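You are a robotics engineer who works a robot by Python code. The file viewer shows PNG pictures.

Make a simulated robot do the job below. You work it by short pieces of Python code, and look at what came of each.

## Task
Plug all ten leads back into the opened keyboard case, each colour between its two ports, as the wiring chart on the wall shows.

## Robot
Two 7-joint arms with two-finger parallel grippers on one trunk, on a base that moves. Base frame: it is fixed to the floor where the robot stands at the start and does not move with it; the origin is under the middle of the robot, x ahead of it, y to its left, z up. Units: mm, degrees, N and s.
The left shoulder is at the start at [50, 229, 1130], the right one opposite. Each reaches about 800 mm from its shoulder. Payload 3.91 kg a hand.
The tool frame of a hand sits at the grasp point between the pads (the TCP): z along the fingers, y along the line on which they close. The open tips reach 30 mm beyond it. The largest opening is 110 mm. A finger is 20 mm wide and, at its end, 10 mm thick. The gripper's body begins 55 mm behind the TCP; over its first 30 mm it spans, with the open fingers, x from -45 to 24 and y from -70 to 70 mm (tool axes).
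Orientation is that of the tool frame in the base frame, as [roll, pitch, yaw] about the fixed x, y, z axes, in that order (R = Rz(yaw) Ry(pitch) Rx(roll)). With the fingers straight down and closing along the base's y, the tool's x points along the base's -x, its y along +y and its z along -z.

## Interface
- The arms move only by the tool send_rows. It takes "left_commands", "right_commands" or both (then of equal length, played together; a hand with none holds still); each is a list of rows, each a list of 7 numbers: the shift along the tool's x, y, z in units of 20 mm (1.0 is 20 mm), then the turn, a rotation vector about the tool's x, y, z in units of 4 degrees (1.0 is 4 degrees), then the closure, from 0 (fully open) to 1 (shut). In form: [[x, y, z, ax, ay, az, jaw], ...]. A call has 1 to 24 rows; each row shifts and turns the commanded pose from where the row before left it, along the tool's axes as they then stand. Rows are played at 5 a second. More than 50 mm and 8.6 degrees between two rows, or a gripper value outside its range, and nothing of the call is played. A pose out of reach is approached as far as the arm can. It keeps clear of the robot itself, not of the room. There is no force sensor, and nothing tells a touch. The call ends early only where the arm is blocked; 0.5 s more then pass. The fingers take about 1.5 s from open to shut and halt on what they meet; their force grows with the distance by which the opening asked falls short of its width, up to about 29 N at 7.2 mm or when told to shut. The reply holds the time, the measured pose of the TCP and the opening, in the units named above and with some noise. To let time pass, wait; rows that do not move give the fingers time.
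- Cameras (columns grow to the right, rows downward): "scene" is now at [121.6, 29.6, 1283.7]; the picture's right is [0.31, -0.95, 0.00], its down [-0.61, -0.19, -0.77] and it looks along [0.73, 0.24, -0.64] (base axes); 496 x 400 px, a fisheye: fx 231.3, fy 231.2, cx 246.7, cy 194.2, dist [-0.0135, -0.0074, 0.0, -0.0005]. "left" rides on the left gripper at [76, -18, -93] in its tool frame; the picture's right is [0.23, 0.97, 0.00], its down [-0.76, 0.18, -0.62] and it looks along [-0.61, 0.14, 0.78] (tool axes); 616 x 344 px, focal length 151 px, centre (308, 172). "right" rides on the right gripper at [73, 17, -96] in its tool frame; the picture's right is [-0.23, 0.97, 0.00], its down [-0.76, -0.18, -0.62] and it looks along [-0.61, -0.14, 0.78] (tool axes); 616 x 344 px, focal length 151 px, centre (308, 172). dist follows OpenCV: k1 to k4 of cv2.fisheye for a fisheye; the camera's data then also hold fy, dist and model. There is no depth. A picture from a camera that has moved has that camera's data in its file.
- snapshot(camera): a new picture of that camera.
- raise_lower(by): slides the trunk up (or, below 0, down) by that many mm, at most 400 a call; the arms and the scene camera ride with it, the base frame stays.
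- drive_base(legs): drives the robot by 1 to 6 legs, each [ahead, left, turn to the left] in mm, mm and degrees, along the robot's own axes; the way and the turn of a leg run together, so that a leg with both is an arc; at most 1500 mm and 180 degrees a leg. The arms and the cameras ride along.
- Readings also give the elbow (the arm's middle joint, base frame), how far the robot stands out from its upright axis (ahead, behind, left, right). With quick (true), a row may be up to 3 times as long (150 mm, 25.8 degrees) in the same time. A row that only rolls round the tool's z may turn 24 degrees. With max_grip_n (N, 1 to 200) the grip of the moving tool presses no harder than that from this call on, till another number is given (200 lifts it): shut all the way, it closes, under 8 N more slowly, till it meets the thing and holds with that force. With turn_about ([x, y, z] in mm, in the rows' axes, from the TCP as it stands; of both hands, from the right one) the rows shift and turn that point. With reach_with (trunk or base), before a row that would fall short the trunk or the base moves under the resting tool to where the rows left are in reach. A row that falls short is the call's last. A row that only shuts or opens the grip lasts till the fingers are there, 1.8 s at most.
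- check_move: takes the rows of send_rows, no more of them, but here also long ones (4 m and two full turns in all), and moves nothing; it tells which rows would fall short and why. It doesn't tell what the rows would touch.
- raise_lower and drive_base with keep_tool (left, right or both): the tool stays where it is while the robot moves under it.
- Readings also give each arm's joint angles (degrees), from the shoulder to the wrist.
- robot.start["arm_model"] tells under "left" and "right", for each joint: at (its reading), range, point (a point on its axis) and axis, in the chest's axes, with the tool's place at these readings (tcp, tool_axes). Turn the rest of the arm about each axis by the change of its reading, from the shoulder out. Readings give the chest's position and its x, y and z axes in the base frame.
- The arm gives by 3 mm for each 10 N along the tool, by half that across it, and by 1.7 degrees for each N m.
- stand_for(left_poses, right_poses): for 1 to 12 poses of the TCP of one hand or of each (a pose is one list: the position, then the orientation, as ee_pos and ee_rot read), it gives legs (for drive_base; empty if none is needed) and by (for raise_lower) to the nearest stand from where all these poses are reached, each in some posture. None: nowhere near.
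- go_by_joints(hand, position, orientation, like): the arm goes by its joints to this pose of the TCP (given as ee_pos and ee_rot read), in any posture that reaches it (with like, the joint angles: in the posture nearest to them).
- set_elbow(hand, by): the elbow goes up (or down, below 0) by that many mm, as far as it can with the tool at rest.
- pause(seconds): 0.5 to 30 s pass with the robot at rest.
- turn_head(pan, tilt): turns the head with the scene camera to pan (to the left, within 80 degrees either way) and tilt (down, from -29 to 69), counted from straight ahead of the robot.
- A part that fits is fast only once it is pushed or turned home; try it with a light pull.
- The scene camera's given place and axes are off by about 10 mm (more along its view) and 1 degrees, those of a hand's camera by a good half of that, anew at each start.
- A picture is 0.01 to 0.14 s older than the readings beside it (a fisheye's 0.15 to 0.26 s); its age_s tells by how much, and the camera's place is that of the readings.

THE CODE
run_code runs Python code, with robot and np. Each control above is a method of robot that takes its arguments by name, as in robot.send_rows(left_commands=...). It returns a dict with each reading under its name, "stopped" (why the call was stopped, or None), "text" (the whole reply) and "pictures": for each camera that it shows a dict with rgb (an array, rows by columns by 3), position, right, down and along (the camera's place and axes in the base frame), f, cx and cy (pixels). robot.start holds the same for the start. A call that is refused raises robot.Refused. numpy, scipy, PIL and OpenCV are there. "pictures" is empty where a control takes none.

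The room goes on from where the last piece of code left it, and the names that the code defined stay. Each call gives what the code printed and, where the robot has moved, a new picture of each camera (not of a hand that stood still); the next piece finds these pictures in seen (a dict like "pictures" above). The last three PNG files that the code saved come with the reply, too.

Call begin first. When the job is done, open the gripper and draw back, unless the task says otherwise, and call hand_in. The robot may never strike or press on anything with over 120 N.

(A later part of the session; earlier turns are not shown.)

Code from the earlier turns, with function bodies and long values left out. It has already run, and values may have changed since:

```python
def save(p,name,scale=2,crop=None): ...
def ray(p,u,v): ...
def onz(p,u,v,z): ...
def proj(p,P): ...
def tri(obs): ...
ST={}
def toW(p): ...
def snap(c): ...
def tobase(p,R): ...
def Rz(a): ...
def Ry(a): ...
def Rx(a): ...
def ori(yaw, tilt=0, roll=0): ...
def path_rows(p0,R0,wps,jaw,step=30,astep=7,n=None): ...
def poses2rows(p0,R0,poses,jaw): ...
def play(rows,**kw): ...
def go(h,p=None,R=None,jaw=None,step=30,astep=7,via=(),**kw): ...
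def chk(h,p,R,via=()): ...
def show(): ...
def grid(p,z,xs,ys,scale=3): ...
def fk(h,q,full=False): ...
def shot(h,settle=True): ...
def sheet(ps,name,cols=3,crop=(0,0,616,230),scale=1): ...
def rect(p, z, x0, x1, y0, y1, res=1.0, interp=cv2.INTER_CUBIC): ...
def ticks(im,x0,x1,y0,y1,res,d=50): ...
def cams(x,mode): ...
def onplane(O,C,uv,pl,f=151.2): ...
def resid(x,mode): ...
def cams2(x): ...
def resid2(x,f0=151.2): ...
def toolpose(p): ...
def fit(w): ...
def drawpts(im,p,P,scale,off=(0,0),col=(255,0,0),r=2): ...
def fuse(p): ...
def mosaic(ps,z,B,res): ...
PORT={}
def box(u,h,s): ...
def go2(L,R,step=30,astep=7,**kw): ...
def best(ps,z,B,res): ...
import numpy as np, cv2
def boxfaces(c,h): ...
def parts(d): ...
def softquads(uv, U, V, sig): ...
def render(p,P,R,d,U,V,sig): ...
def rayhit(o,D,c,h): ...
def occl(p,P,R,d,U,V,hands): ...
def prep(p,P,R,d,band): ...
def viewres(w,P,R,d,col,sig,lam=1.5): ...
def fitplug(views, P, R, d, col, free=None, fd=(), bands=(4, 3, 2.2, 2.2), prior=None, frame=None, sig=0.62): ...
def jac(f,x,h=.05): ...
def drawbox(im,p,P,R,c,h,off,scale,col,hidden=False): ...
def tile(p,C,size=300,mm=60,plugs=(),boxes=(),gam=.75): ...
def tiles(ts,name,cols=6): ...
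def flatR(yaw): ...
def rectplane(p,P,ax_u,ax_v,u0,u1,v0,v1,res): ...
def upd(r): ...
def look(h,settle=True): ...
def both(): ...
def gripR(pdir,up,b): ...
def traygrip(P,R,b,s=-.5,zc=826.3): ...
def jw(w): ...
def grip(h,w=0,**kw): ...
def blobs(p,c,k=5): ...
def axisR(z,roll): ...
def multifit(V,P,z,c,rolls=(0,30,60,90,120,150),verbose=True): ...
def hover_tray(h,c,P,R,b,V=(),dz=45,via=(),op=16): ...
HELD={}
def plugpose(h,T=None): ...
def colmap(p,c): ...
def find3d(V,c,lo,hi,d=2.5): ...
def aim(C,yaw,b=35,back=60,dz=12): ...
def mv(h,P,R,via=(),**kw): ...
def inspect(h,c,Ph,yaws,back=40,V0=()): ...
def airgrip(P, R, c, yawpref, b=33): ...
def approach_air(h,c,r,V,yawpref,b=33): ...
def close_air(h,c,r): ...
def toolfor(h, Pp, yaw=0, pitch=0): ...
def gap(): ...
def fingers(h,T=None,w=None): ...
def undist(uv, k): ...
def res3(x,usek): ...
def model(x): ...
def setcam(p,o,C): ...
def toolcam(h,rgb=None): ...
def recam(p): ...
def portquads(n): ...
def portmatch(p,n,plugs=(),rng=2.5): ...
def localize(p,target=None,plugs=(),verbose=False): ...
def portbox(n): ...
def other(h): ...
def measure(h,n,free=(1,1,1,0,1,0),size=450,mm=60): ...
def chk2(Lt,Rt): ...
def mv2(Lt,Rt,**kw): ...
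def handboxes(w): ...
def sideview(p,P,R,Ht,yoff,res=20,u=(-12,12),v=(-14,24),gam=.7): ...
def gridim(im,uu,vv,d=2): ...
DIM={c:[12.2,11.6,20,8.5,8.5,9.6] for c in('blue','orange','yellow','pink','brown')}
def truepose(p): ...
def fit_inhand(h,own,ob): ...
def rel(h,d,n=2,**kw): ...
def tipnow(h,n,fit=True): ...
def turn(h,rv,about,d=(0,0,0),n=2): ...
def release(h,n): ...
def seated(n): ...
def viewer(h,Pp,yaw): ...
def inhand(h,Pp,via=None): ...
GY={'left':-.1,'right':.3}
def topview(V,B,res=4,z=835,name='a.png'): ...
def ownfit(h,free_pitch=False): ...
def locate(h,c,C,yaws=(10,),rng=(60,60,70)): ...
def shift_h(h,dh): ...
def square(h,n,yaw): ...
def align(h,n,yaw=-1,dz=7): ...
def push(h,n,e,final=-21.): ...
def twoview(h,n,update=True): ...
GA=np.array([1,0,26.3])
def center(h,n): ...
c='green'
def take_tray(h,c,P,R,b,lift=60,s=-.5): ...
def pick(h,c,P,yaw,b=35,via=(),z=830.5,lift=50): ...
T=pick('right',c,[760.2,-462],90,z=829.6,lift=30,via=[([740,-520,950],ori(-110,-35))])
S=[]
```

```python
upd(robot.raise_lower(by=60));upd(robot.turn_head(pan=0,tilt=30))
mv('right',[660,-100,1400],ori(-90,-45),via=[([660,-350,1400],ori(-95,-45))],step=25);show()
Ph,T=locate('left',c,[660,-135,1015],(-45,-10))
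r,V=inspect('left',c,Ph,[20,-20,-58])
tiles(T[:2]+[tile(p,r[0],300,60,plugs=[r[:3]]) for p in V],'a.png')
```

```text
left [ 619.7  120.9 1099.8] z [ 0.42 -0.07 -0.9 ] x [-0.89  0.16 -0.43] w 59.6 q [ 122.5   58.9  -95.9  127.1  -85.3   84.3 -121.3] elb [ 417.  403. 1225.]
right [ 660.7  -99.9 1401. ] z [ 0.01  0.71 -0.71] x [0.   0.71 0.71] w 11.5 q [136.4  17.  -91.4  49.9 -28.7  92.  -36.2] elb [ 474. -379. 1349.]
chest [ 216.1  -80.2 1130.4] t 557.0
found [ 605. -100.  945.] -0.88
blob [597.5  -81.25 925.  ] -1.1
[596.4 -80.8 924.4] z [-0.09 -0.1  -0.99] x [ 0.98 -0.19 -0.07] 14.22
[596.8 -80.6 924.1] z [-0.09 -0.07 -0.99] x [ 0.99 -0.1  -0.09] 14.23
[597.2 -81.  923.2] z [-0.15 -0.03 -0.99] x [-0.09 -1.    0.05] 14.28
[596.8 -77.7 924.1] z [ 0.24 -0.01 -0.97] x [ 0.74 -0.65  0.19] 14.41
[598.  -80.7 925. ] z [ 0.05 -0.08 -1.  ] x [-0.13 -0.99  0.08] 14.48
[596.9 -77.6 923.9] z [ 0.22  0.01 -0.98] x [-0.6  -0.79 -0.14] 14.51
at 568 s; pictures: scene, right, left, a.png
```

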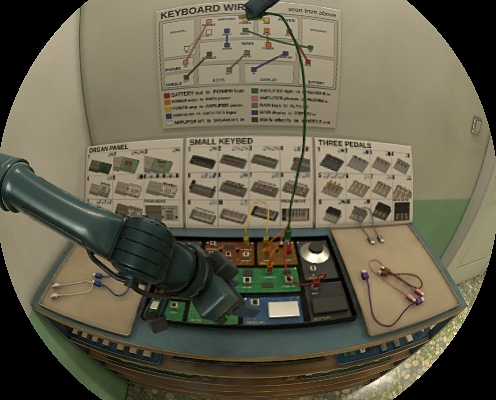

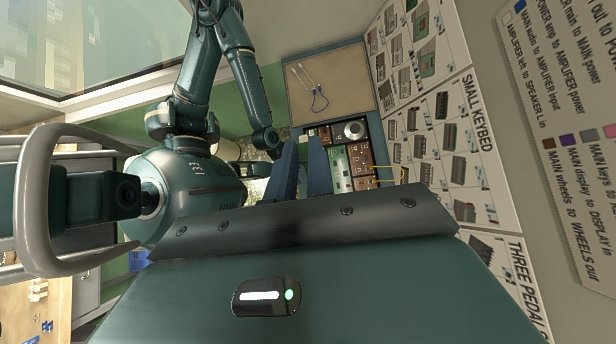

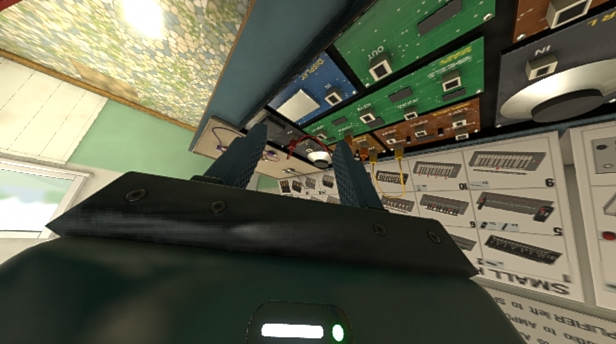

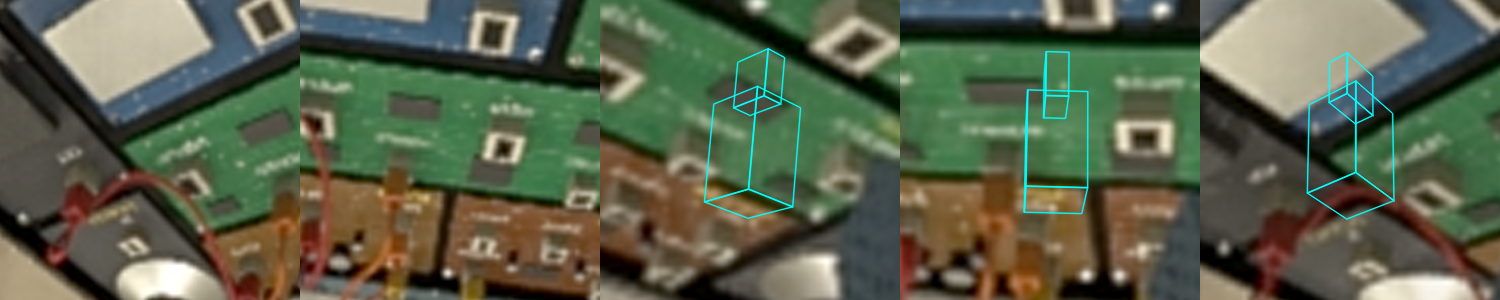

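```python
s=snap('scene');C=onz(s,288,234,1020);print(C)
def locate(h,c,C,yaws=(10,),rng=(45,45,35),dz=5):
    C=np.array(C,float);V=[]
    for y in yaws:
        if mv(h,*aim(C,y,back=100,dz=dz),jaw=jw(90)): V.append(look(h))
    Ph,sc=find3d(V,c,C-rng,C+rng);print('found',Ph,round(sc,2))
    return Ph,[tile(p,Ph,300,120) for p in V],V
Ph,T,V0=locate('left',c,C,(-50,-10));tiles(T,'a.png')
```

```text
[ 683.76349711 -157.55298302 1020.        ]
found [ 666.26349711 -145.05298302 1037.5       ] -1.57
at 572 s; pictures: scene, left, a.png
```

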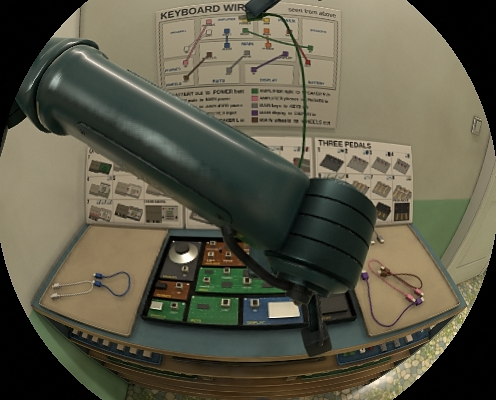

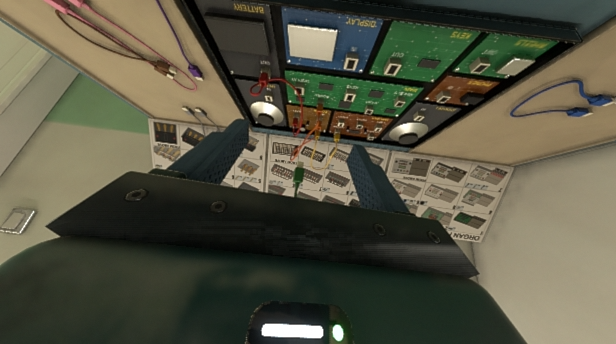

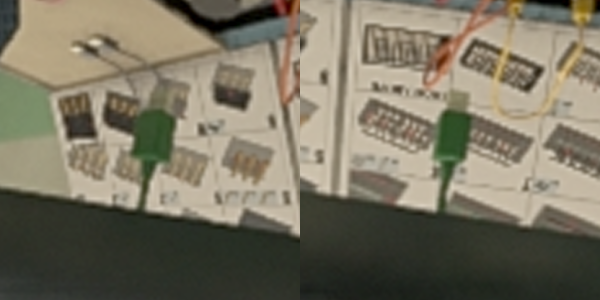

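```python
def inspect(h,c,Ph,yaws,back=40,V0=(),rng=10):
    V=[]
    for y in yaws:
        if mv(h,*aim(Ph,y,back=back,dz=8),jaw=jw(60)): V.append(look(h))
    P,sc=find3d(V+list(V0),c,Ph-rng,Ph+rng,1.25);print('blob',P.round(1),round(sc,2))
    r=multifit(V,P-[0,0,2.5],[0,0,-1],c,rolls=(0,30,60,90,120,150) if DIM[c][3]!=DIM[c][4] else (0,22,45,67))
    return r,V
r,V=inspect('left',c,Ph,[20,-20,-58])
tiles([tile(p,r[0],350,60,plugs=[r[:3]]) for p in V]+[tile(p,r[0],350,60) for p in V],'a.png',3)
```

```text
left err [-1.5 -1.5 -0.1] 0.3
blob [ 667.5 -145.1 1036.2] -1.52
[ 666.5 -144.8 1031.5] z [ 0.    0.01 -1.  ] x [-0.21 -0.98 -0.01] 10.54
[ 666.5 -144.8 1031.5] z [ 0.01  0.01 -1.  ] x [-0.21 -0.98 -0.01] 10.55
[ 666.6 -144.8 1031.3] z [-0.    0.03 -1.  ] x [ 0.98 -0.21 -0.01] 11.01
[ 666.4 -145.1 1031.2] z [ 0.    0.03 -1.  ] x [ 0.92 -0.38 -0.01] 11.79
[ 665.9 -143.7 1031.7] z [-0.09 -0.02 -1.  ] x [-0.85 -0.52  0.09] 15.25
[ 665.5 -144.  1031.7] z [-0.17 -0.03 -0.98] x [ 0.52 -0.85 -0.06] 15.42
at 578 s; pictures: scene, left, a.png
```

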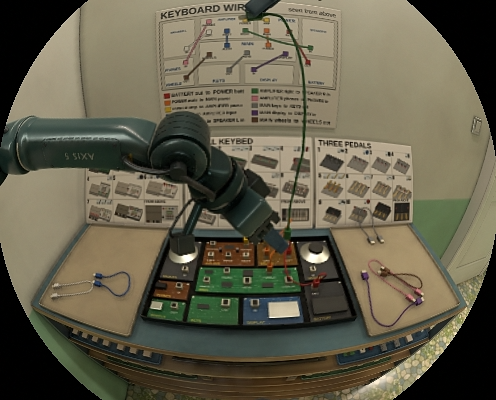

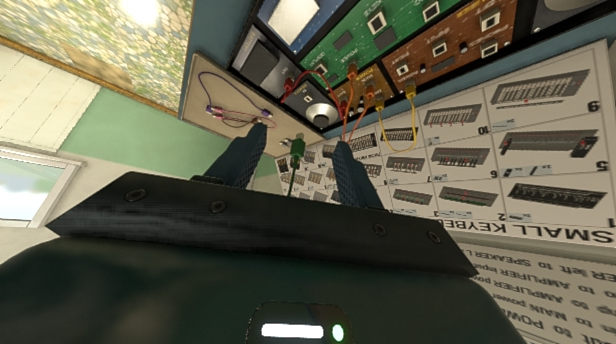

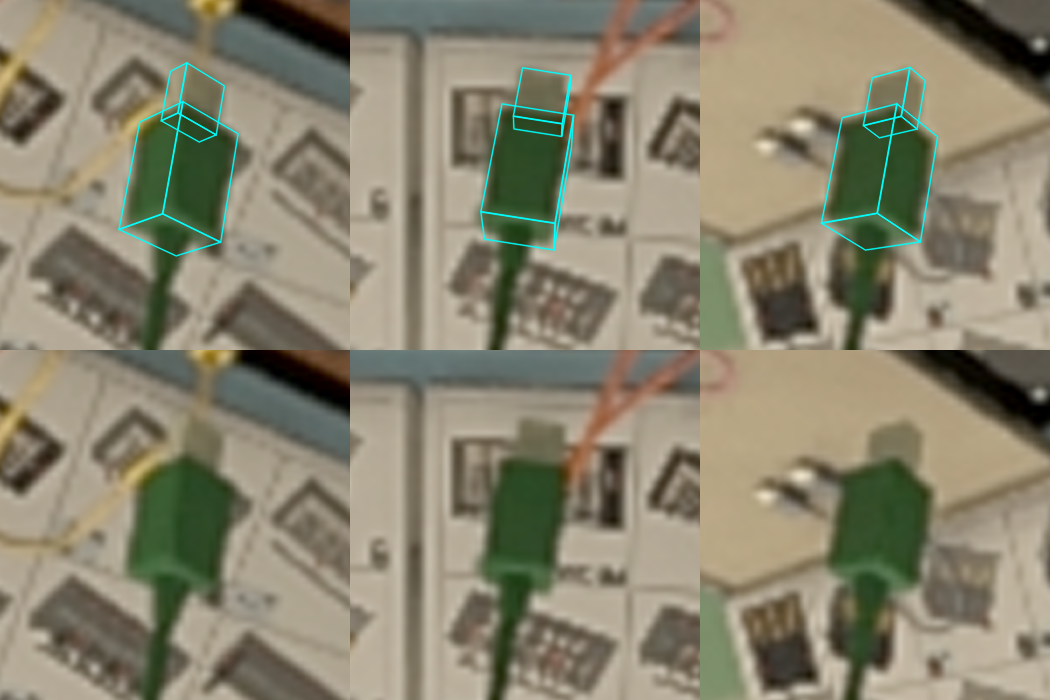

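```python
def spin(h,deg,about):
    P,R=ST[h];a=np.array([about[0],about[1],0]);wps=[(a+Rz(deg*k/4)@(P-a),Rz(deg*k/4)@R) for k in(1,2,3,4)]
    return mv(h,*wps[-1],via=wps[:-1],astep=5)
mv('left',*aim(r[0],-30,back=70,dz=8))
spin('right',-82,r[0]);upd(robot.pause(seconds=1.5))
r,V=inspect('left',c,r[0],[-55,-15,20],back=45,rng=20)
tiles([tile(p,r[0],350,60,plugs=[r[:3]]) for p in V]+[tile(p,r[0],350,60) for p in V],'a.png',3)
```

```text
left err [-1.6 -1.3  0.4] 0.3
left err [ 0.1  1.7 -1.3] 0.3
blob [ 667.7 -146.  1036.5] -1.54
[ 666.4 -145.3 1031.7] z [ 0.05  0.   -1.  ] x [ 0.99 -0.14  0.05] 9.44
[ 666.2 -145.3 1031.7] z [ 0.04  0.   -1.  ] x [-0.19 -0.98 -0.01] 9.59
[ 666.3 -145.3 1031.7] z [ 0.05 -0.   -1.  ] x [ 0.98 -0.2   0.05] 9.64
[ 666.2 -145.3 1031.7] z [ 0.04  0.   -1.  ] x [-0.19 -0.98 -0.01] 9.66
[ 666.2 -145.8 1031.6] z [-0.06  0.06 -1.  ] x [-0.86 -0.51  0.02] 15.47
[ 666.5 -145.1 1031.7] z [-0.03  0.11 -0.99] x [ 0.45 -0.89 -0.11] 15.61
at 591 s; pictures: scene, right, left, a.png
```

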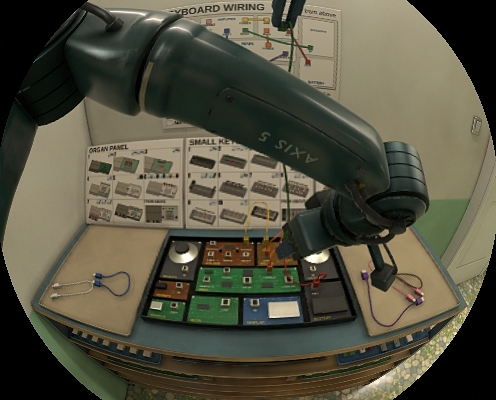

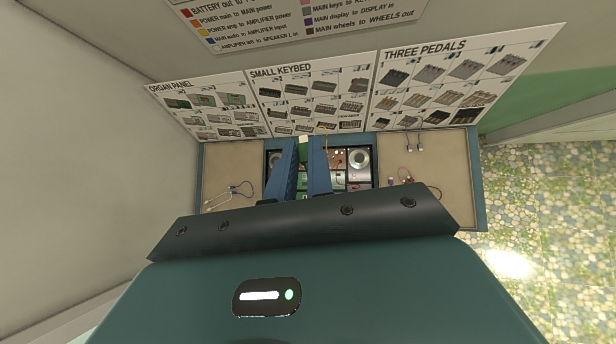

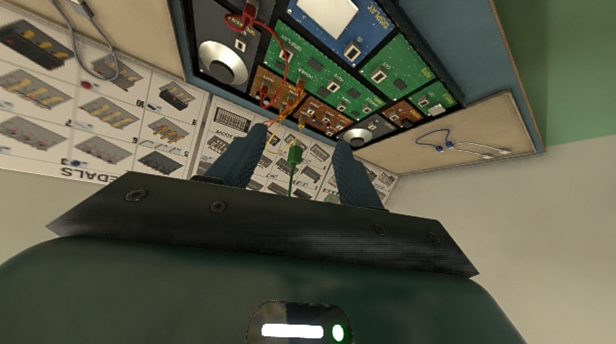

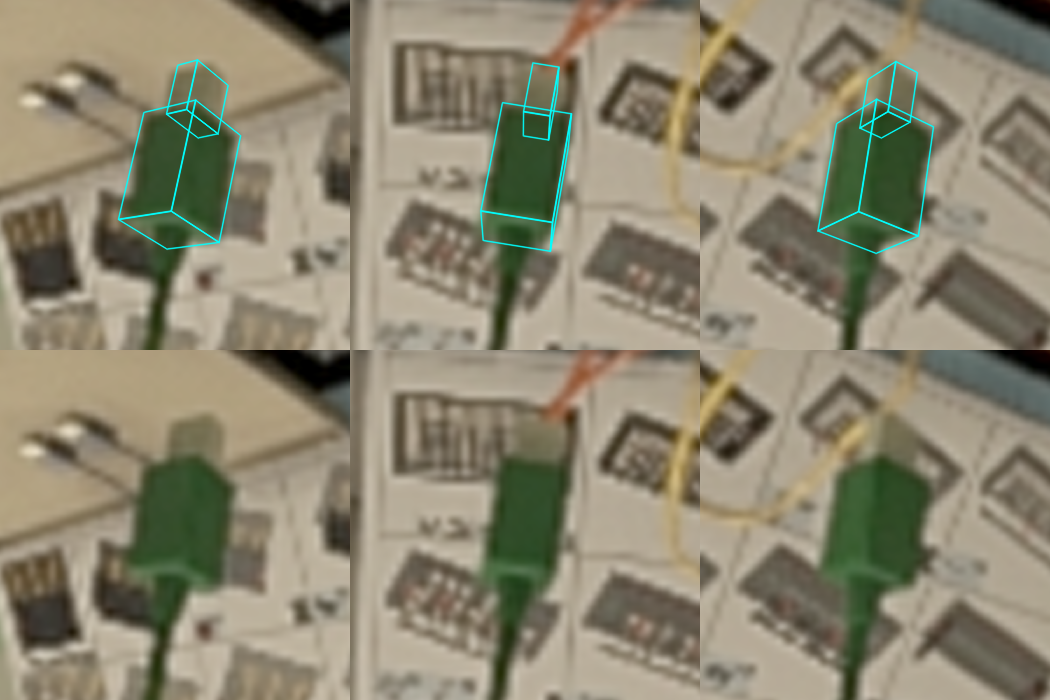

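```python
def qgrab(h,P,R,up,b=33):
    Rt=gripR(R[:,2],up,b);Pt=P-Rt@GA
    mv(h,Pt+up*35,Rt,jaw=jw(36));go(h,Pt,Rt,step=8);grip(h,max_grip_n=200);return Pt,Rt
def twirl(h,P,R,up,deg,dP=(0,0,0)):
    Pt,Rt=qgrab(h,P,R,up);spin(h,deg,P);grip(h,40);up2=Rz(deg)@up
    go(h,ST[h][0]+up2*45,None,step=10);return up2
mv('left',*aim(r[0],-15,back=60,dz=8))
P0=r[0].copy();d=np.array([0,90,0])
Rh=ST['right'][1];Ph_=ST['right'][0]
mv2(aim(P0+d,-15,back=70,dz=8),(Ph_+d,Rh),step=10);upd(robot.pause(seconds=1))
r,V=inspect('left',c,P0+d,[-45,10],back=45,rng=12)
R_=r[1];up=max([R_[:,0],-R_[:,0],R_[:,1],-R_[:,1]],key=lambda u:-u[0]);print(up)
up2=twirl('left',r[0],R_,up,58)
r,V=inspect('left',c,r[0],[30,-5,-45],back=45,rng=12)
tiles([tile(p,r[0],350,60,plugs=[r[:3]]) for p in V]+[tile(p,r[0],350,60) for p in V],'a.png',3)
```

```text
blob [ 664.4  -61.  1035.9] -1.58
[ 666.3  -61.3 1030.4] z [ 0.1   0.03 -1.  ] x [-0.16 -0.99 -0.04] 11.79
[ 666.3  -61.3 1030.4] z [ 0.1   0.03 -1.  ] x [-0.16 -0.99 -0.04] 11.81
[ 666.4  -61.2 1030.8] z [ 0.12  0.03 -0.99] x [ 0.98 -0.19  0.11] 11.95
[ 666.4  -61.2 1030.8] z [ 0.12  0.03 -0.99] x [ 0.98 -0.19  0.12] 12.03
[ 665.7  -60.9 1030.6] z [ 0.02  0.05 -1.  ] x [-0.88 -0.47 -0.04] 12.75
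[ 665.7  -60.9 1030.8] z [ 0.03  0.07 -1.  ] x [ 0.4  -0.92 -0.05] 12.93
[-0.9828764   0.16079992 -0.08998536]
left width 11.7
left width 39.6
blob [ 665.5  -60.8 1035.9] -1.53
[ 666.7  -60.3 1029.1] z [ 0.07 -0.02 -1.  ] x [-0.91 -0.4  -0.06] 11.6
[ 666.7  -60.3 1029.1] z [ 0.07 -0.02 -1.  ] x [0.91 0.4  0.05] 11.69
[ 666.8  -60.5 1029. ] z [ 0.06 -0.01 -1.  ] x [ 0.41 -0.91  0.03] 11.77
[ 666.8  -60.5 1029. ] z [ 0.06 -0.01 -1.  ] x [ 0.41 -0.91  0.03] 11.81
[ 667.1  -60.4 1029. ] z [-0.02  0.01 -1.  ] x [ 0.91 -0.41 -0.03] 14.16
[ 667.4  -60.4 1028.8] z [-0.    0.02 -1.  ] x [-0.38 -0.92 -0.01] 14.19
at 615 s; pictures: scene, right, left, a.png
```

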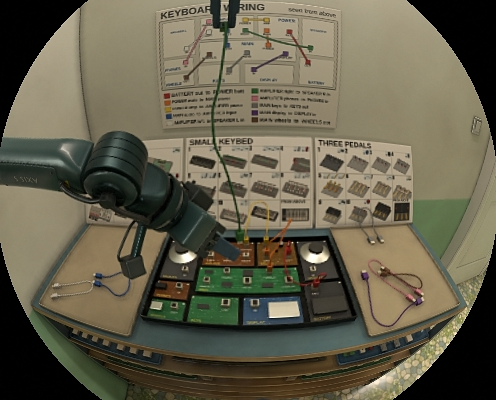

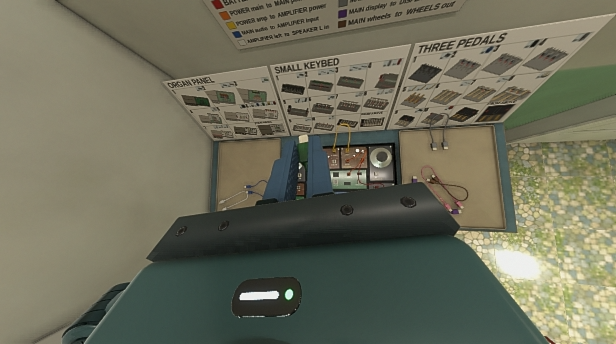

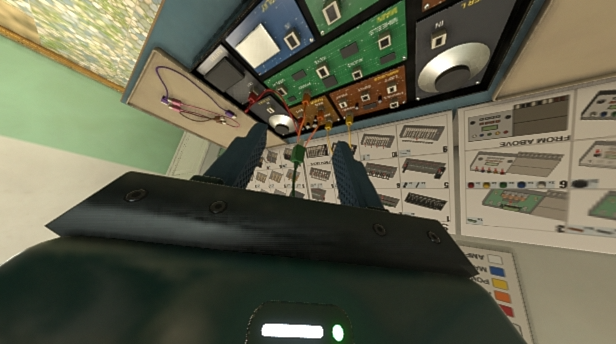

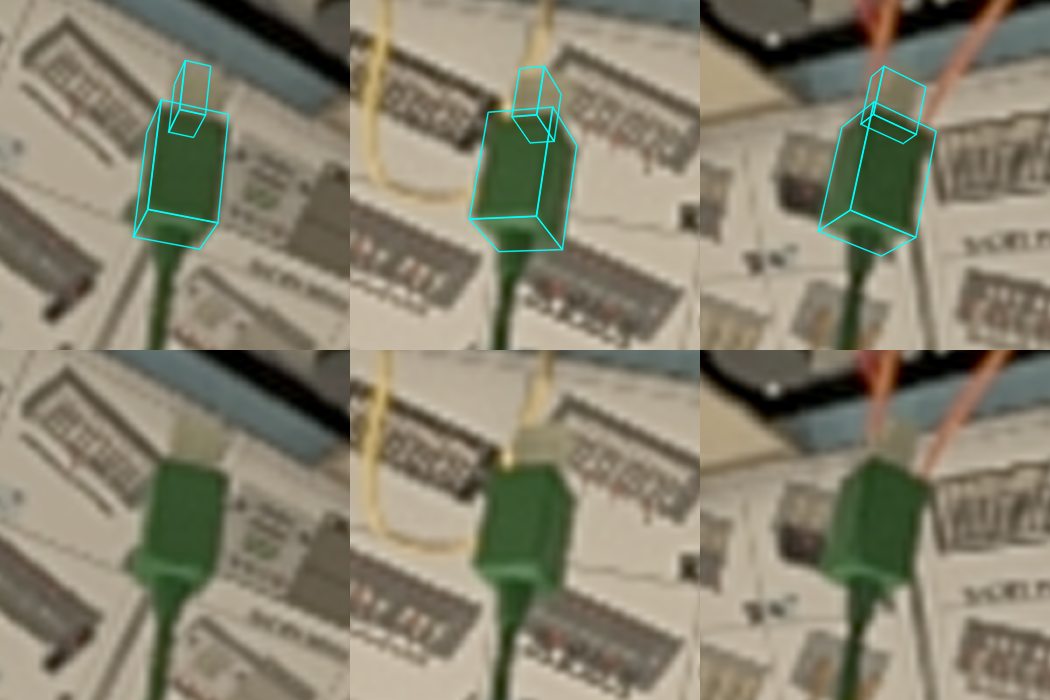

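```python
print(ST['left_q'])
r=(r[0],r[1]@Rz(90),r[2],r[3]);print(r[1][:,0])
Pt,Rt,up,yaw=airgrip(r[0],r[1],c,-60);print(yaw,chk('left',Pt,Rt)['text'])
if 'every' in chk('left',Pt,Rt)['text']:
    r2,T=approach_air('left',c,r,V,-60);T.append(close_air('left',c,r2));p=look('left',False);T.append(tile(p,plugpose('left')[0],400,60));tiles(T,'a.png');show()
```

```text
[ 129.7   41.  -114.8  127.3  -88.6   47.5 -136.1]
[-0.40296595  0.91420546 -0.04297455]
-66.21294473607105 every row is in reach
yaw -66
moved [ 0.4 -0.1  0.2] 12.1
in hand [ 1.3 -0.3 24.3] 7.9
left width 11.1
left [ 662.3  -48.6 1051.3] z [ 0.24 -0.51 -0.82] x [-0.31  0.76 -0.57] w 11.1 q [  99.6   39.4  -86.8  112.6  -85.5   61.5 -172.1] elb [ 515.  333. 1174.]
right [ 710.1  -43.4 1398.9] z [ 0.7   0.1  -0.71] x [0.7  0.09 0.71] w 11.5 q [ 153.    -2.3 -112.8   52.4  -57.5   79.6   43.5] elb [ 416. -277. 1403.]
chest [ 215.4  -80.8 1131.2] t 621.0
at 621 s; pictures: scene, left, a.png
```

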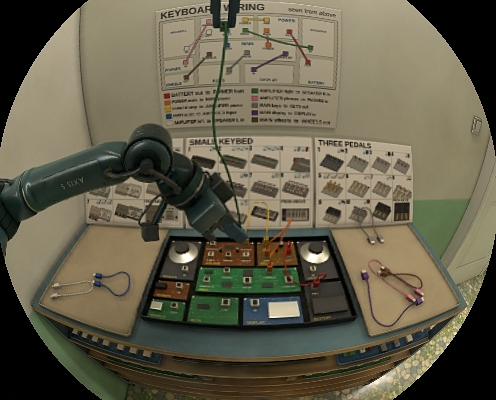

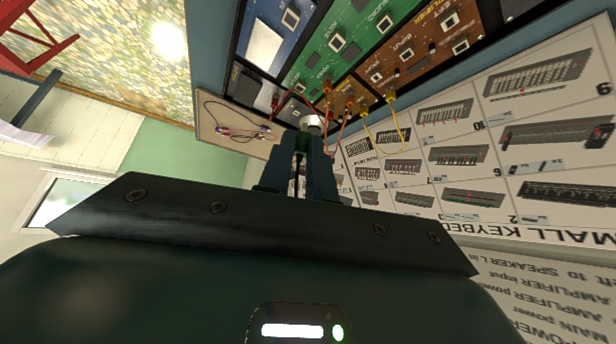

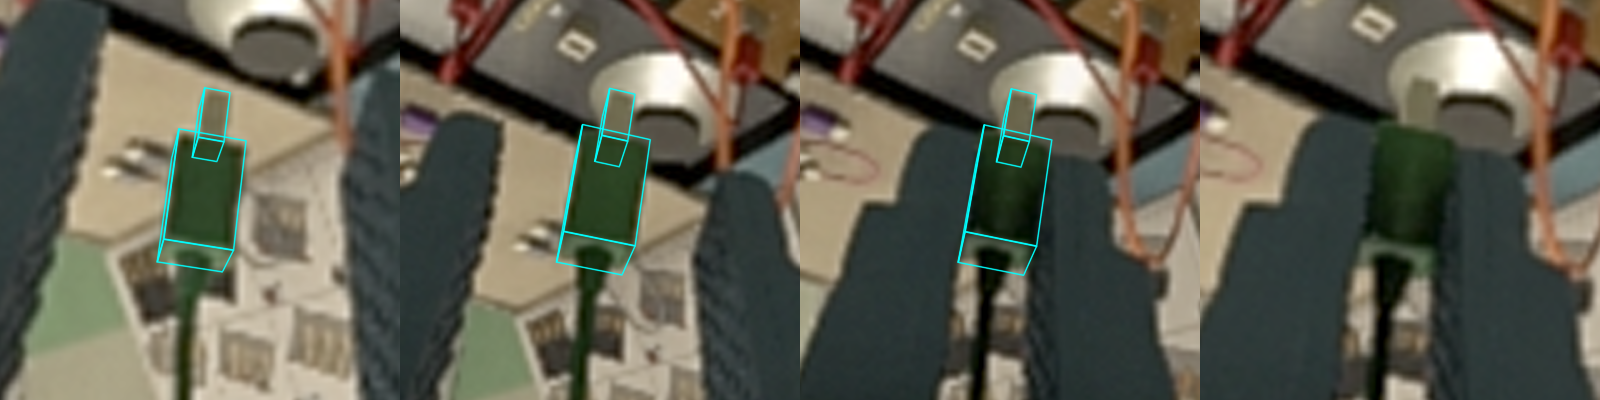

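```python
C=np.array([680,0,1010.])
mv2(toolfor('left',C,-20),([680,-170,1300],ori(-172,-40)),step=20);print(gap())
mv2(toolfor('left',C,0),([640,-230,1150],ori(-200,-5)),step=20);print(gap())
mv('right',*toolfor('right',C+[-85,-160,-25],-232),step=20);print(gap());show()
own=look('left');ob=look('right',False)
T=fit_inhand('left',own,ob);tiles(T,'a.png')
```

```text
314.0
261.0
right err [-0.7  1.8 -1.2] 0.2
183.0
left [6.6880e+02 5.0000e-01 1.0311e+03] z [ 0.55  0.   -0.84] x [-0.84 -0.   -0.55] w 11.1 q [ 104.6   32.4  -93.8  120.2 -110.6   86.2  -90.9] elb [ 528.  300. 1199.]
right [ 607.8 -175.6 1003.7] z [-0.35  0.46 -0.82] x [ 0.5  -0.64 -0.58] w 11.5 q [ 120.2   37.4 -125.2  102.6  -31.5   64.9   91.7] elb [ 492. -482. 1248.]
chest [ 216.6  -79.3 1132.5] t 627.7
left loc [ 0.  -0.3 -0.2 -0.   0.  -0. ] 7 rms 0.04 []
right loc [ 0.3 -0.4 -0.2 -0.1 -0.  -0. ] 4 rms 0.07 []
g [ 0.22 -0.42 26.06] was [ 1.3  0.  24.3] b 36.3 cost 7.9
at 628 s; pictures: scene, right, left, a.png
```

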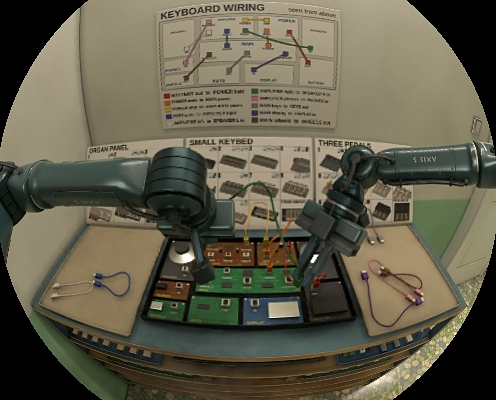

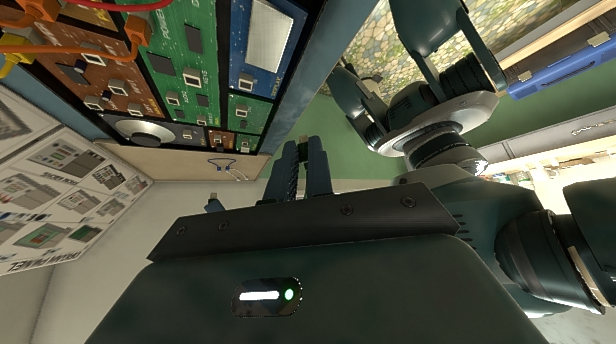

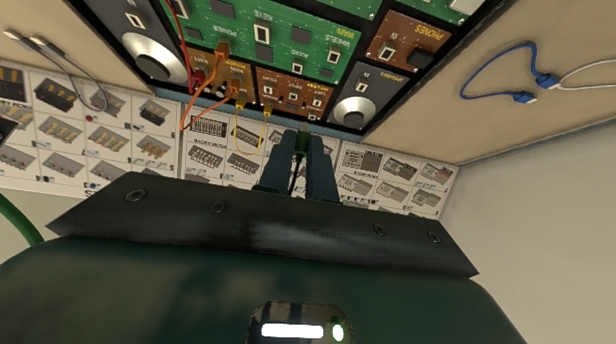

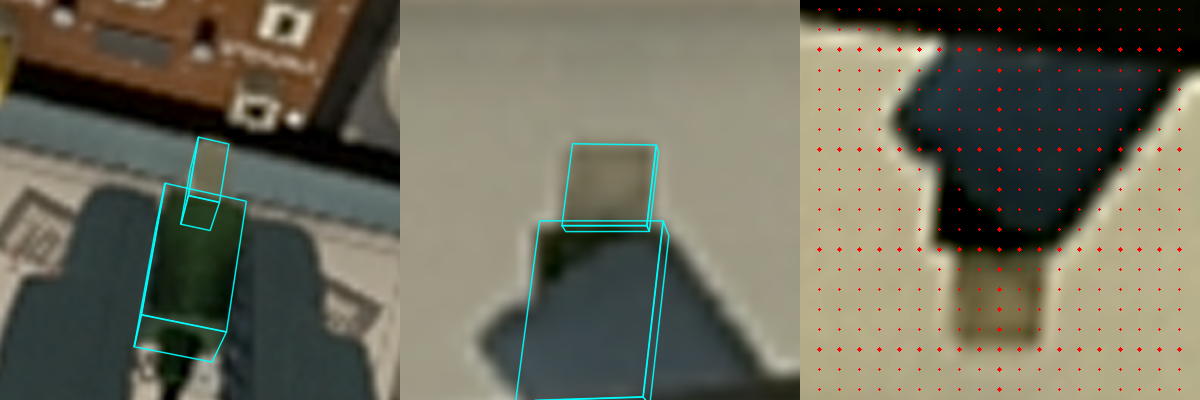

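```python
def pitch_adj(h,deg,s0=14):
    R=HELD[h]['R'];g=HELD[h]['g'];c0=g+R[:,2]*s0;Q=Ry(deg);HELD[h]['R']=Q@R;HELD[h]['g']=c0-Q@R[:,2]*s0
pitch_adj('left',-2.5);GY['left']=-.2
n='amp_right'
mv2(toolfor('left',[760,-50,1000],0),toolfor('right',[690,-290,1020],-255),step=20);print(gap())
mv('left',*toolfor('left',[795,-66,915],-1),step=15);print(gap())
e,t=align('left',n);ok,T=push('left',n,e);print(ok)
q=localize(look('right',False));tiles([t]+T+[tile(q,np.array([780,-127,900.]),400,250)],'a.png')
```

```text
251.0
271.0
left loc [-0.1  0.   0.3  0.  -0.   0.1] 6 rms 0.07 []
tip-port [-0.74 -0.03  6.66] axis [ 0.    -0.004 -1.   ] slip [ 0.  -0.2  0. ]
left loc [-0.1  0.   0.3  0.  -0.   0.1] 6 rms 0.07 []
tip-port [-0.76 -0.07  6.63] axis [ 0.    -0.004 -1.   ] slip [ 0.  -0.2  0. ]
left loc [-0.2  0.1  0.4  0.  -0.   0. ] 6 rms 0.04 []
tip-port [ 0.19 -1.18  6.48] axis [ 0.001 -0.003 -1.   ] slip [-0.  -0.1 -0. ]
left loc [-0.2 -0.3  0.1  0.  -0.  -0. ] 6 rms 0.05 []
tip-port [ 0.26 -0.04  6.49] axis [ 0.001 -0.004 -1.   ] slip [-0.  -0.2 -0. ]
left loc [-0.8 -0.1  0.3  0.  -0.   0. ] 5 rms 0.07 []
tip-port [0.33 0.9  2.25] axis [-0.    -0.003 -1.   ] 
left loc [-0.1  0.7  0.8  0.  -0.   0.1] 6 rms 0.07 []
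tip-port [ 0.12 -0.29 -3.07] axis [ 0.003 -0.003 -1.   ] slip [ 0.2 -0.1  0.3]
cmd -12 left loc [ 0.3  0.5  0.5  0.  -0.  -0. ] 6 rms 0.07 []
tip-port [ 0.21 -0.29 -5.54] axis [ 0.007 -0.002 -1.   ] slip [0.3 0.1 0.5]
cmd -17 left loc [ 0.2  0.8  1.1  0.  -0.1  0. ] 5 rms 0.09 []
tip-port [  0.12  -0.35 -10.06] axis [ 0.011 -0.005 -1.   ] slip [0.1 0.1 0.1]
cmd -21.0 left loc [-0.1  0.5  1.   0.  -0.1  0.1] 5 rms 0.1 []
tip-port [  0.09  -0.37 -10.15] axis [ 0.016 -0.005 -1.   ] slip [0.1 0.1 0.1]
left loc [-0.   0.4  0.9  0.  -0.   0. ] 5 rms 0.09 []
tip-port [  0.12  -0.25 -10.09] axis [ 0.005 -0.004 -1.   ] 
True
right loc [ 0.4  0.3  0.3  0.1 -0.  -0. ] 1 rms 0.1 []
at 648 s; pictures: scene, right, left, a.png
```

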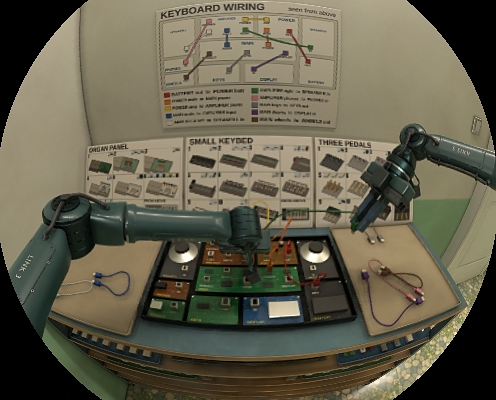

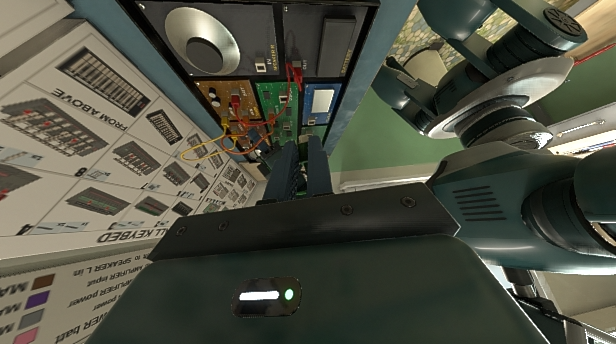

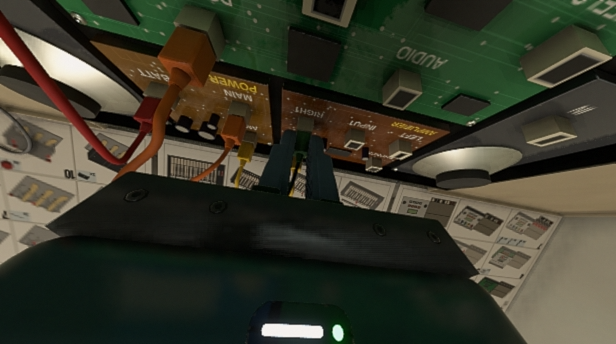

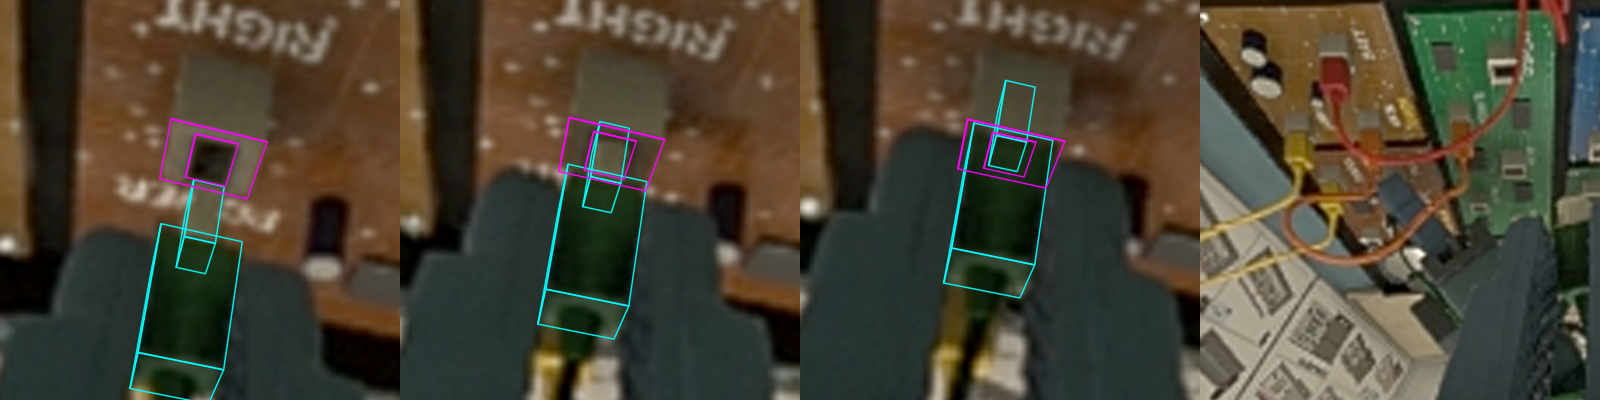

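```python
GY['left']=-.1
release('left',n);P,R=ST['left'];go('left',P-R[:,2]*70+[0,0,10],R,step=15)
mv('right',*toolfor('right',[735,-265,995],-271),step=15)
mv('left',*viewer('left',[630,-160,965],0),step=20);show()
own=look('right');ob=look('left',False)
T=fit_inhand('right',own,ob);tiles(T,'a.png')
```

```text
left width 25.3
left err [-0.5 -0.9  1.9] 0.0
left err [-0.6 -0.8 -1.9] 0.4
left [ 615.5 -160.8  985.5] z [ 0.56  0.   -0.83] x [-0.83  0.01 -0.56] w 25.3 q [ 1.004e+02  1.000e-01 -9.560e+01  1.070e+02 -1.143e+02  9.200e+01
 -7.260e+01] elb [ 571.  129. 1184.]
right [ 735.2 -286.8 1015.2] z [ 0.02  0.57 -0.82] x [-0.02 -0.82 -0.57] w 11.5 q [ 118.2   47.5 -125.3   85.3  -36.5   62.8  109.7] elb [ 467. -526. 1224.]
chest [ 215.2  -80.  1129. ] t 655.3
right loc [-0.1  0.3  0.2  0.   0.   0. ] 1 rms 0.06 []
left loc [ 0.7  0.1  0.   0.  -0.   0. ] 6 rms 0.14 []
g [-6.26  0.52 28.04] was [-6.6  0.  28.9] b 39.6 cost 8.3
at 656 s; pictures: scene, right, left, a.png
```

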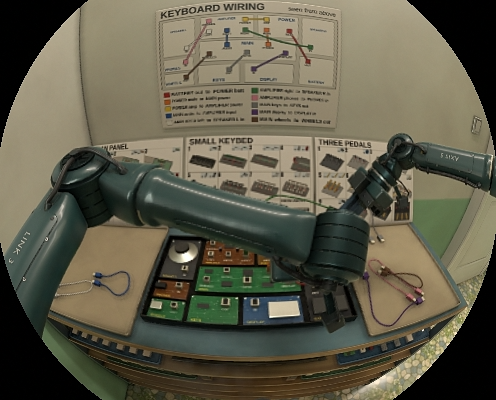

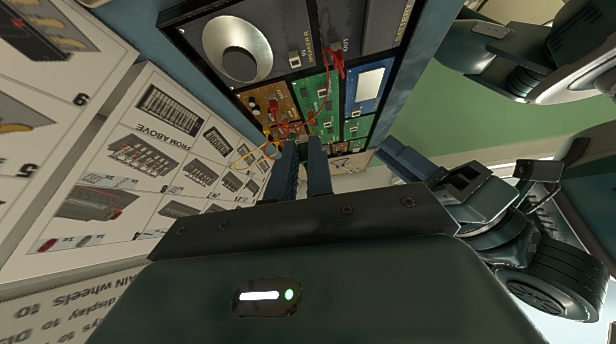

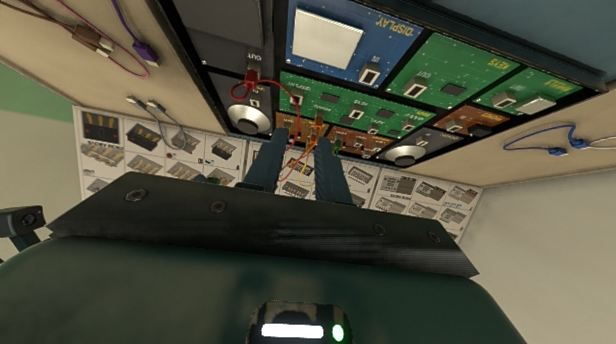

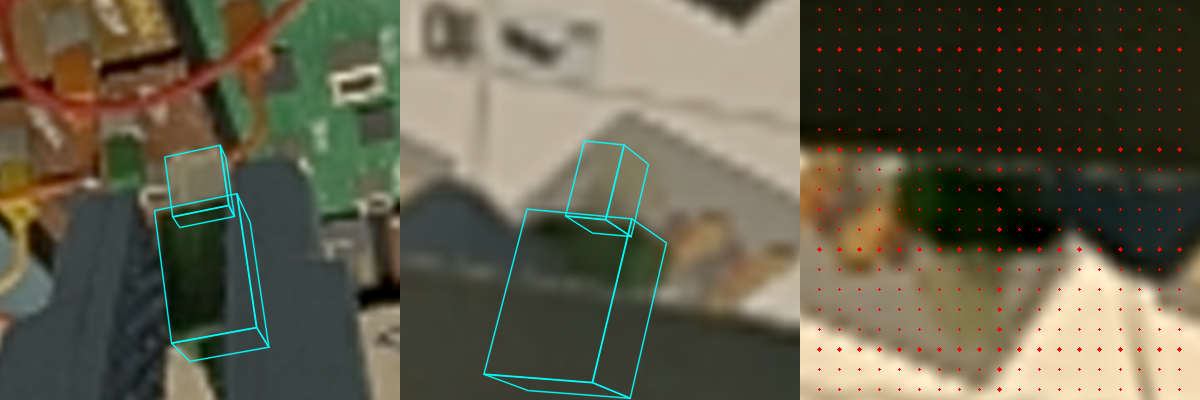

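```python
mv('right',*toolfor('right',[735,-265,950],-271),step=15)
mv('left',*viewer('left',[640,-150,975],0),step=20)
own=look('right');ob=look('left',False)
T=fit_inhand('right',own,ob);tiles(T+[tile(ob,plugpose('right')[0],400,50)],'a.png')
```

```text
right loc [ 0.3  0.1  0.1  0.  -0.  -0. ] 1 rms 0.05 []
left loc [ 0.3  0.6 -0.3  0.1  0.   0. ] 7 rms 0.08 []
g [-6.6   0.1  28.52] was [-6.3  0.5 28. ] b 36.5 cost 8.7
at 658 s; pictures: scene, right, left, a.png
```

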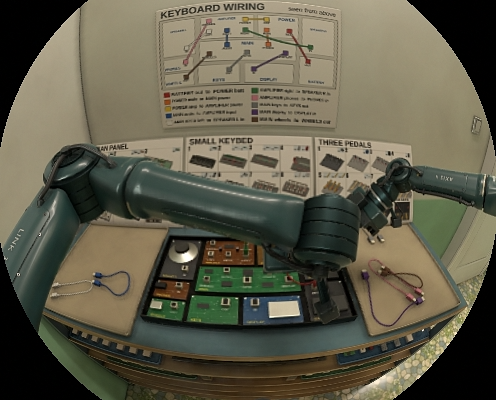

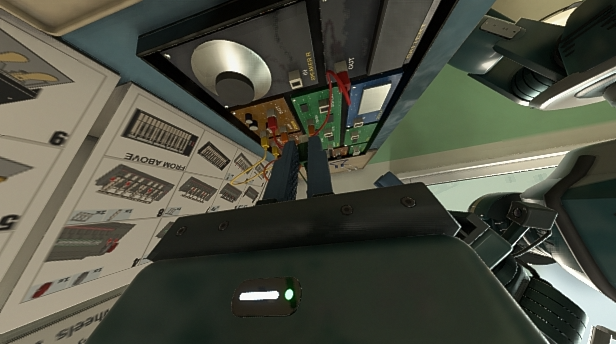

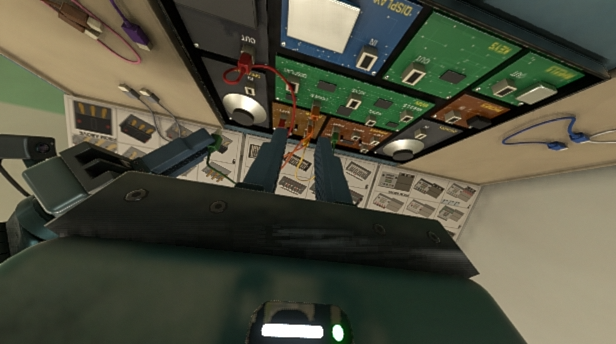

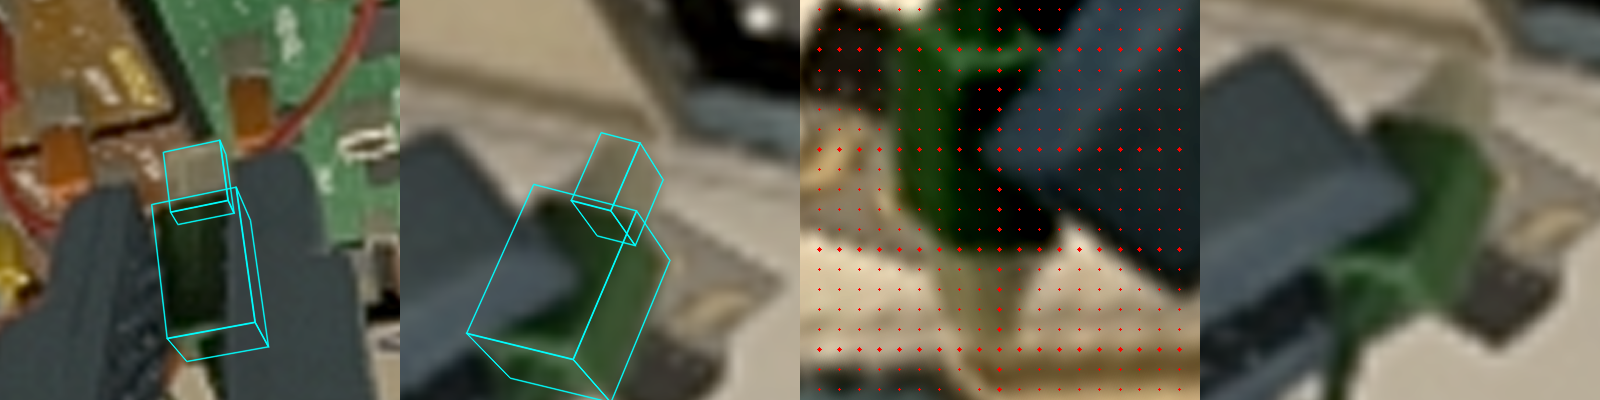

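```python
n='spkR'
mv('left',*viewer('left',[640,-130,975],0),step=20)
mv('right',*toolfor('right',[742,-246,905],-271),step=12)
e,t=align('right',n,-271);e2,T=twoview('right',n,False);tiles(T+[tile(look('left',False),PORT[n]+[0,0,20],400,150)],'a.png')
```

```text
right loc [ 0.1  0.3  0.6  0.  -0.  -0. ] 1 rms 0.05 [(array([-0.  ,  0.07]), np.float64(0.67))]
tip-port [-0.37  0.19  8.39] axis [-0.     0.003 -1.   ] slip [ 0.  -0.  -0.1]
right loc [-0.   0.2  0.4  0.  -0.   0. ] 1 rms 0.04 [(array([0.02, 0.06]), np.float64(0.66))]
left loc [ 0.8  0.9 -0.2  0.1 -0.  -0. ] 8 rms 0.06 [(array([ 0.02, -0.01]), np.float64(0.87))]
2view tip-port [-0.52 -0.37  8.55] g [-6.26  0.46 28.18] [-6.6   0.3  28.52] 10.2
at 662 s; pictures: scene, right, left, a.png
```

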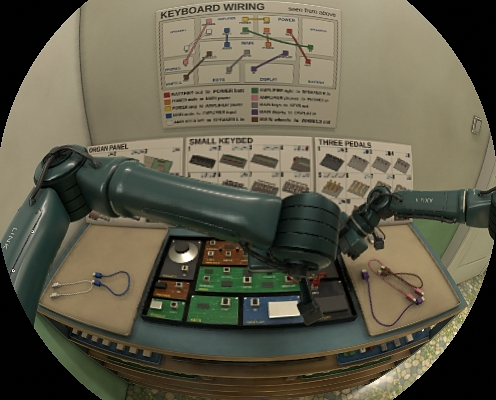

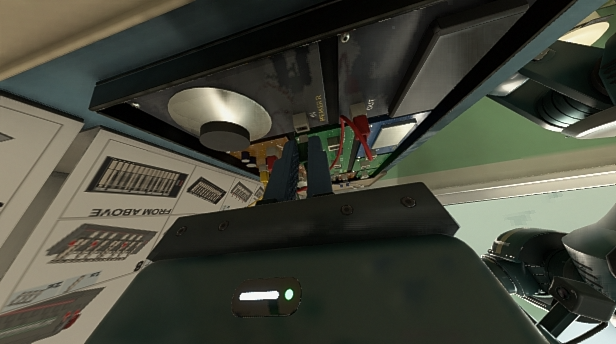

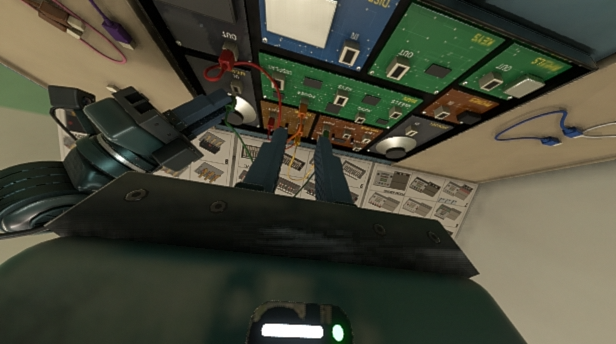

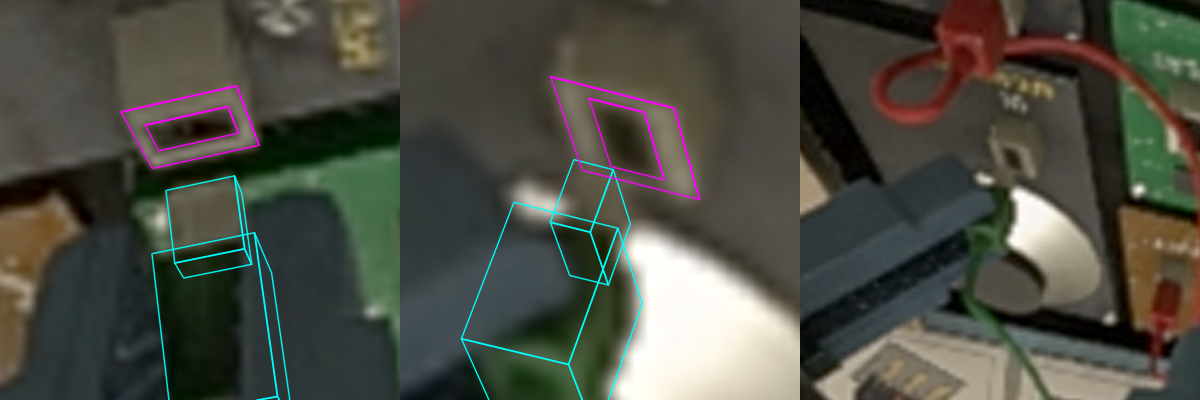

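```python
ok,T=push('right',n,e);print(ok);q=localize(look('left',False),n,[plugpose('right')]);tiles(T+[tile(q,PORT[n]+[0,0,8],400,60)],'a.png')
```

```text
tip-port [-1.33 -0.22  0.13] axis [-0.001  0.003 -1.   ] 
tip-port [ 0.33 -0.04 -2.13] axis [-0.     0.004 -1.   ] slip [ 0.7 -0.  -0. ]
cmd -12 tip-port [-0.07  0.04 -6.27] axis [ 0.001  0.009 -1.   ] slip [ 0.1 -0.1 -0.3]
cmd -17 tip-port [  0.52  -0.28 -10.75] axis [ 0.001  0.008 -1.   ] slip [ 0.5 -0.1 -0.1]
cmd -21.0 tip-port [  0.24   0.17 -10.98] axis [ 0.002  0.014 -1.   ] slip [ 0.2 -0.  -0.1]
tip-port [  0.1    0.31 -10.56] axis [-0.003  0.001 -1.   ] 
True
left loc [ 0.7  0.5  0.3  0.1 -0.1 -0. ] 7 rms 0.06 []
at 672 s; pictures: scene, right, a.png
```

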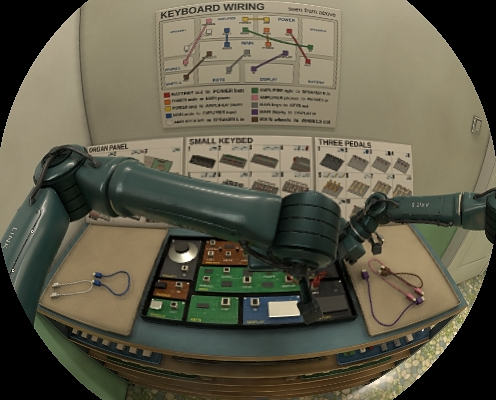

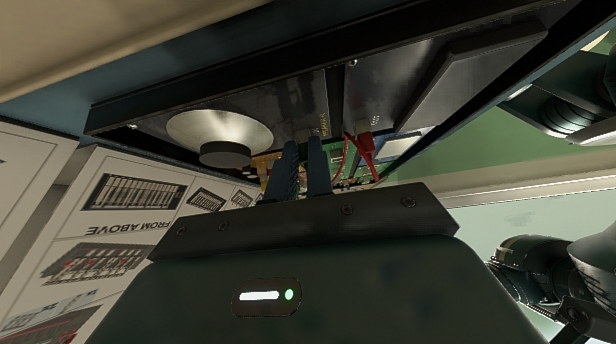

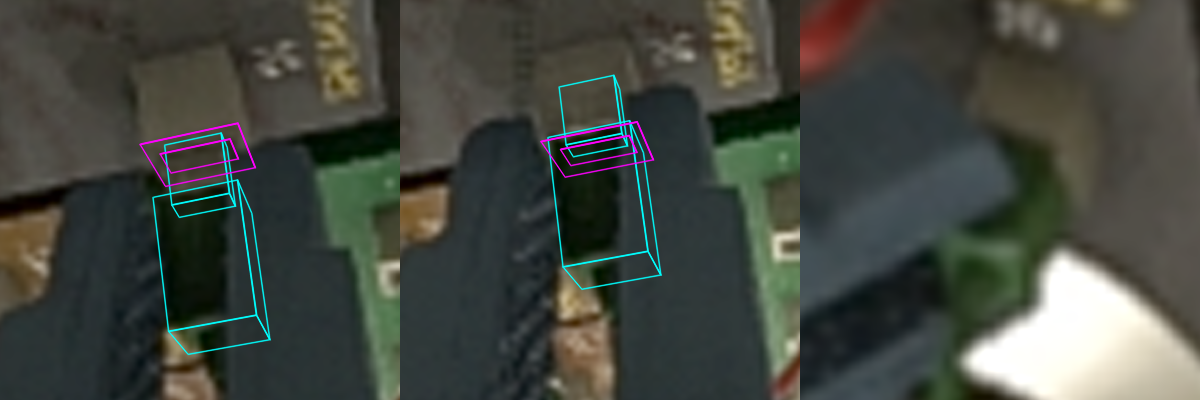

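```python
release('right',n);P,R=ST['right'];go('right',P-R[:,2]*50+[0,0,15],R,step=15)
q=localize(look('left'));p=localize(look('right',False))
T=[tile(k,PORT[n]+[0,0,10],400,60,plugs=[seated(n)]) for k in(p,q)]
go2((np.array([620,140,1040.]),ori(10,10)),(np.array([640,-400,1040.]),ori(-200,5)),step=25)
upd(robot.turn_head(pan=-5,tilt=40));s=snap('scene')
tiles(T,'a.png');save(s,'b.png',5,(120,110,370,290))
```

```text
right width 25.8
right err [-0.7  1.4  2.3] 0.1
left loc [ 0.8  0.5  0.4  0.1 -0.1 -0. ] 7 rms 0.05 []
at 680 s; pictures: scene, right, left, a.png, b.png
```

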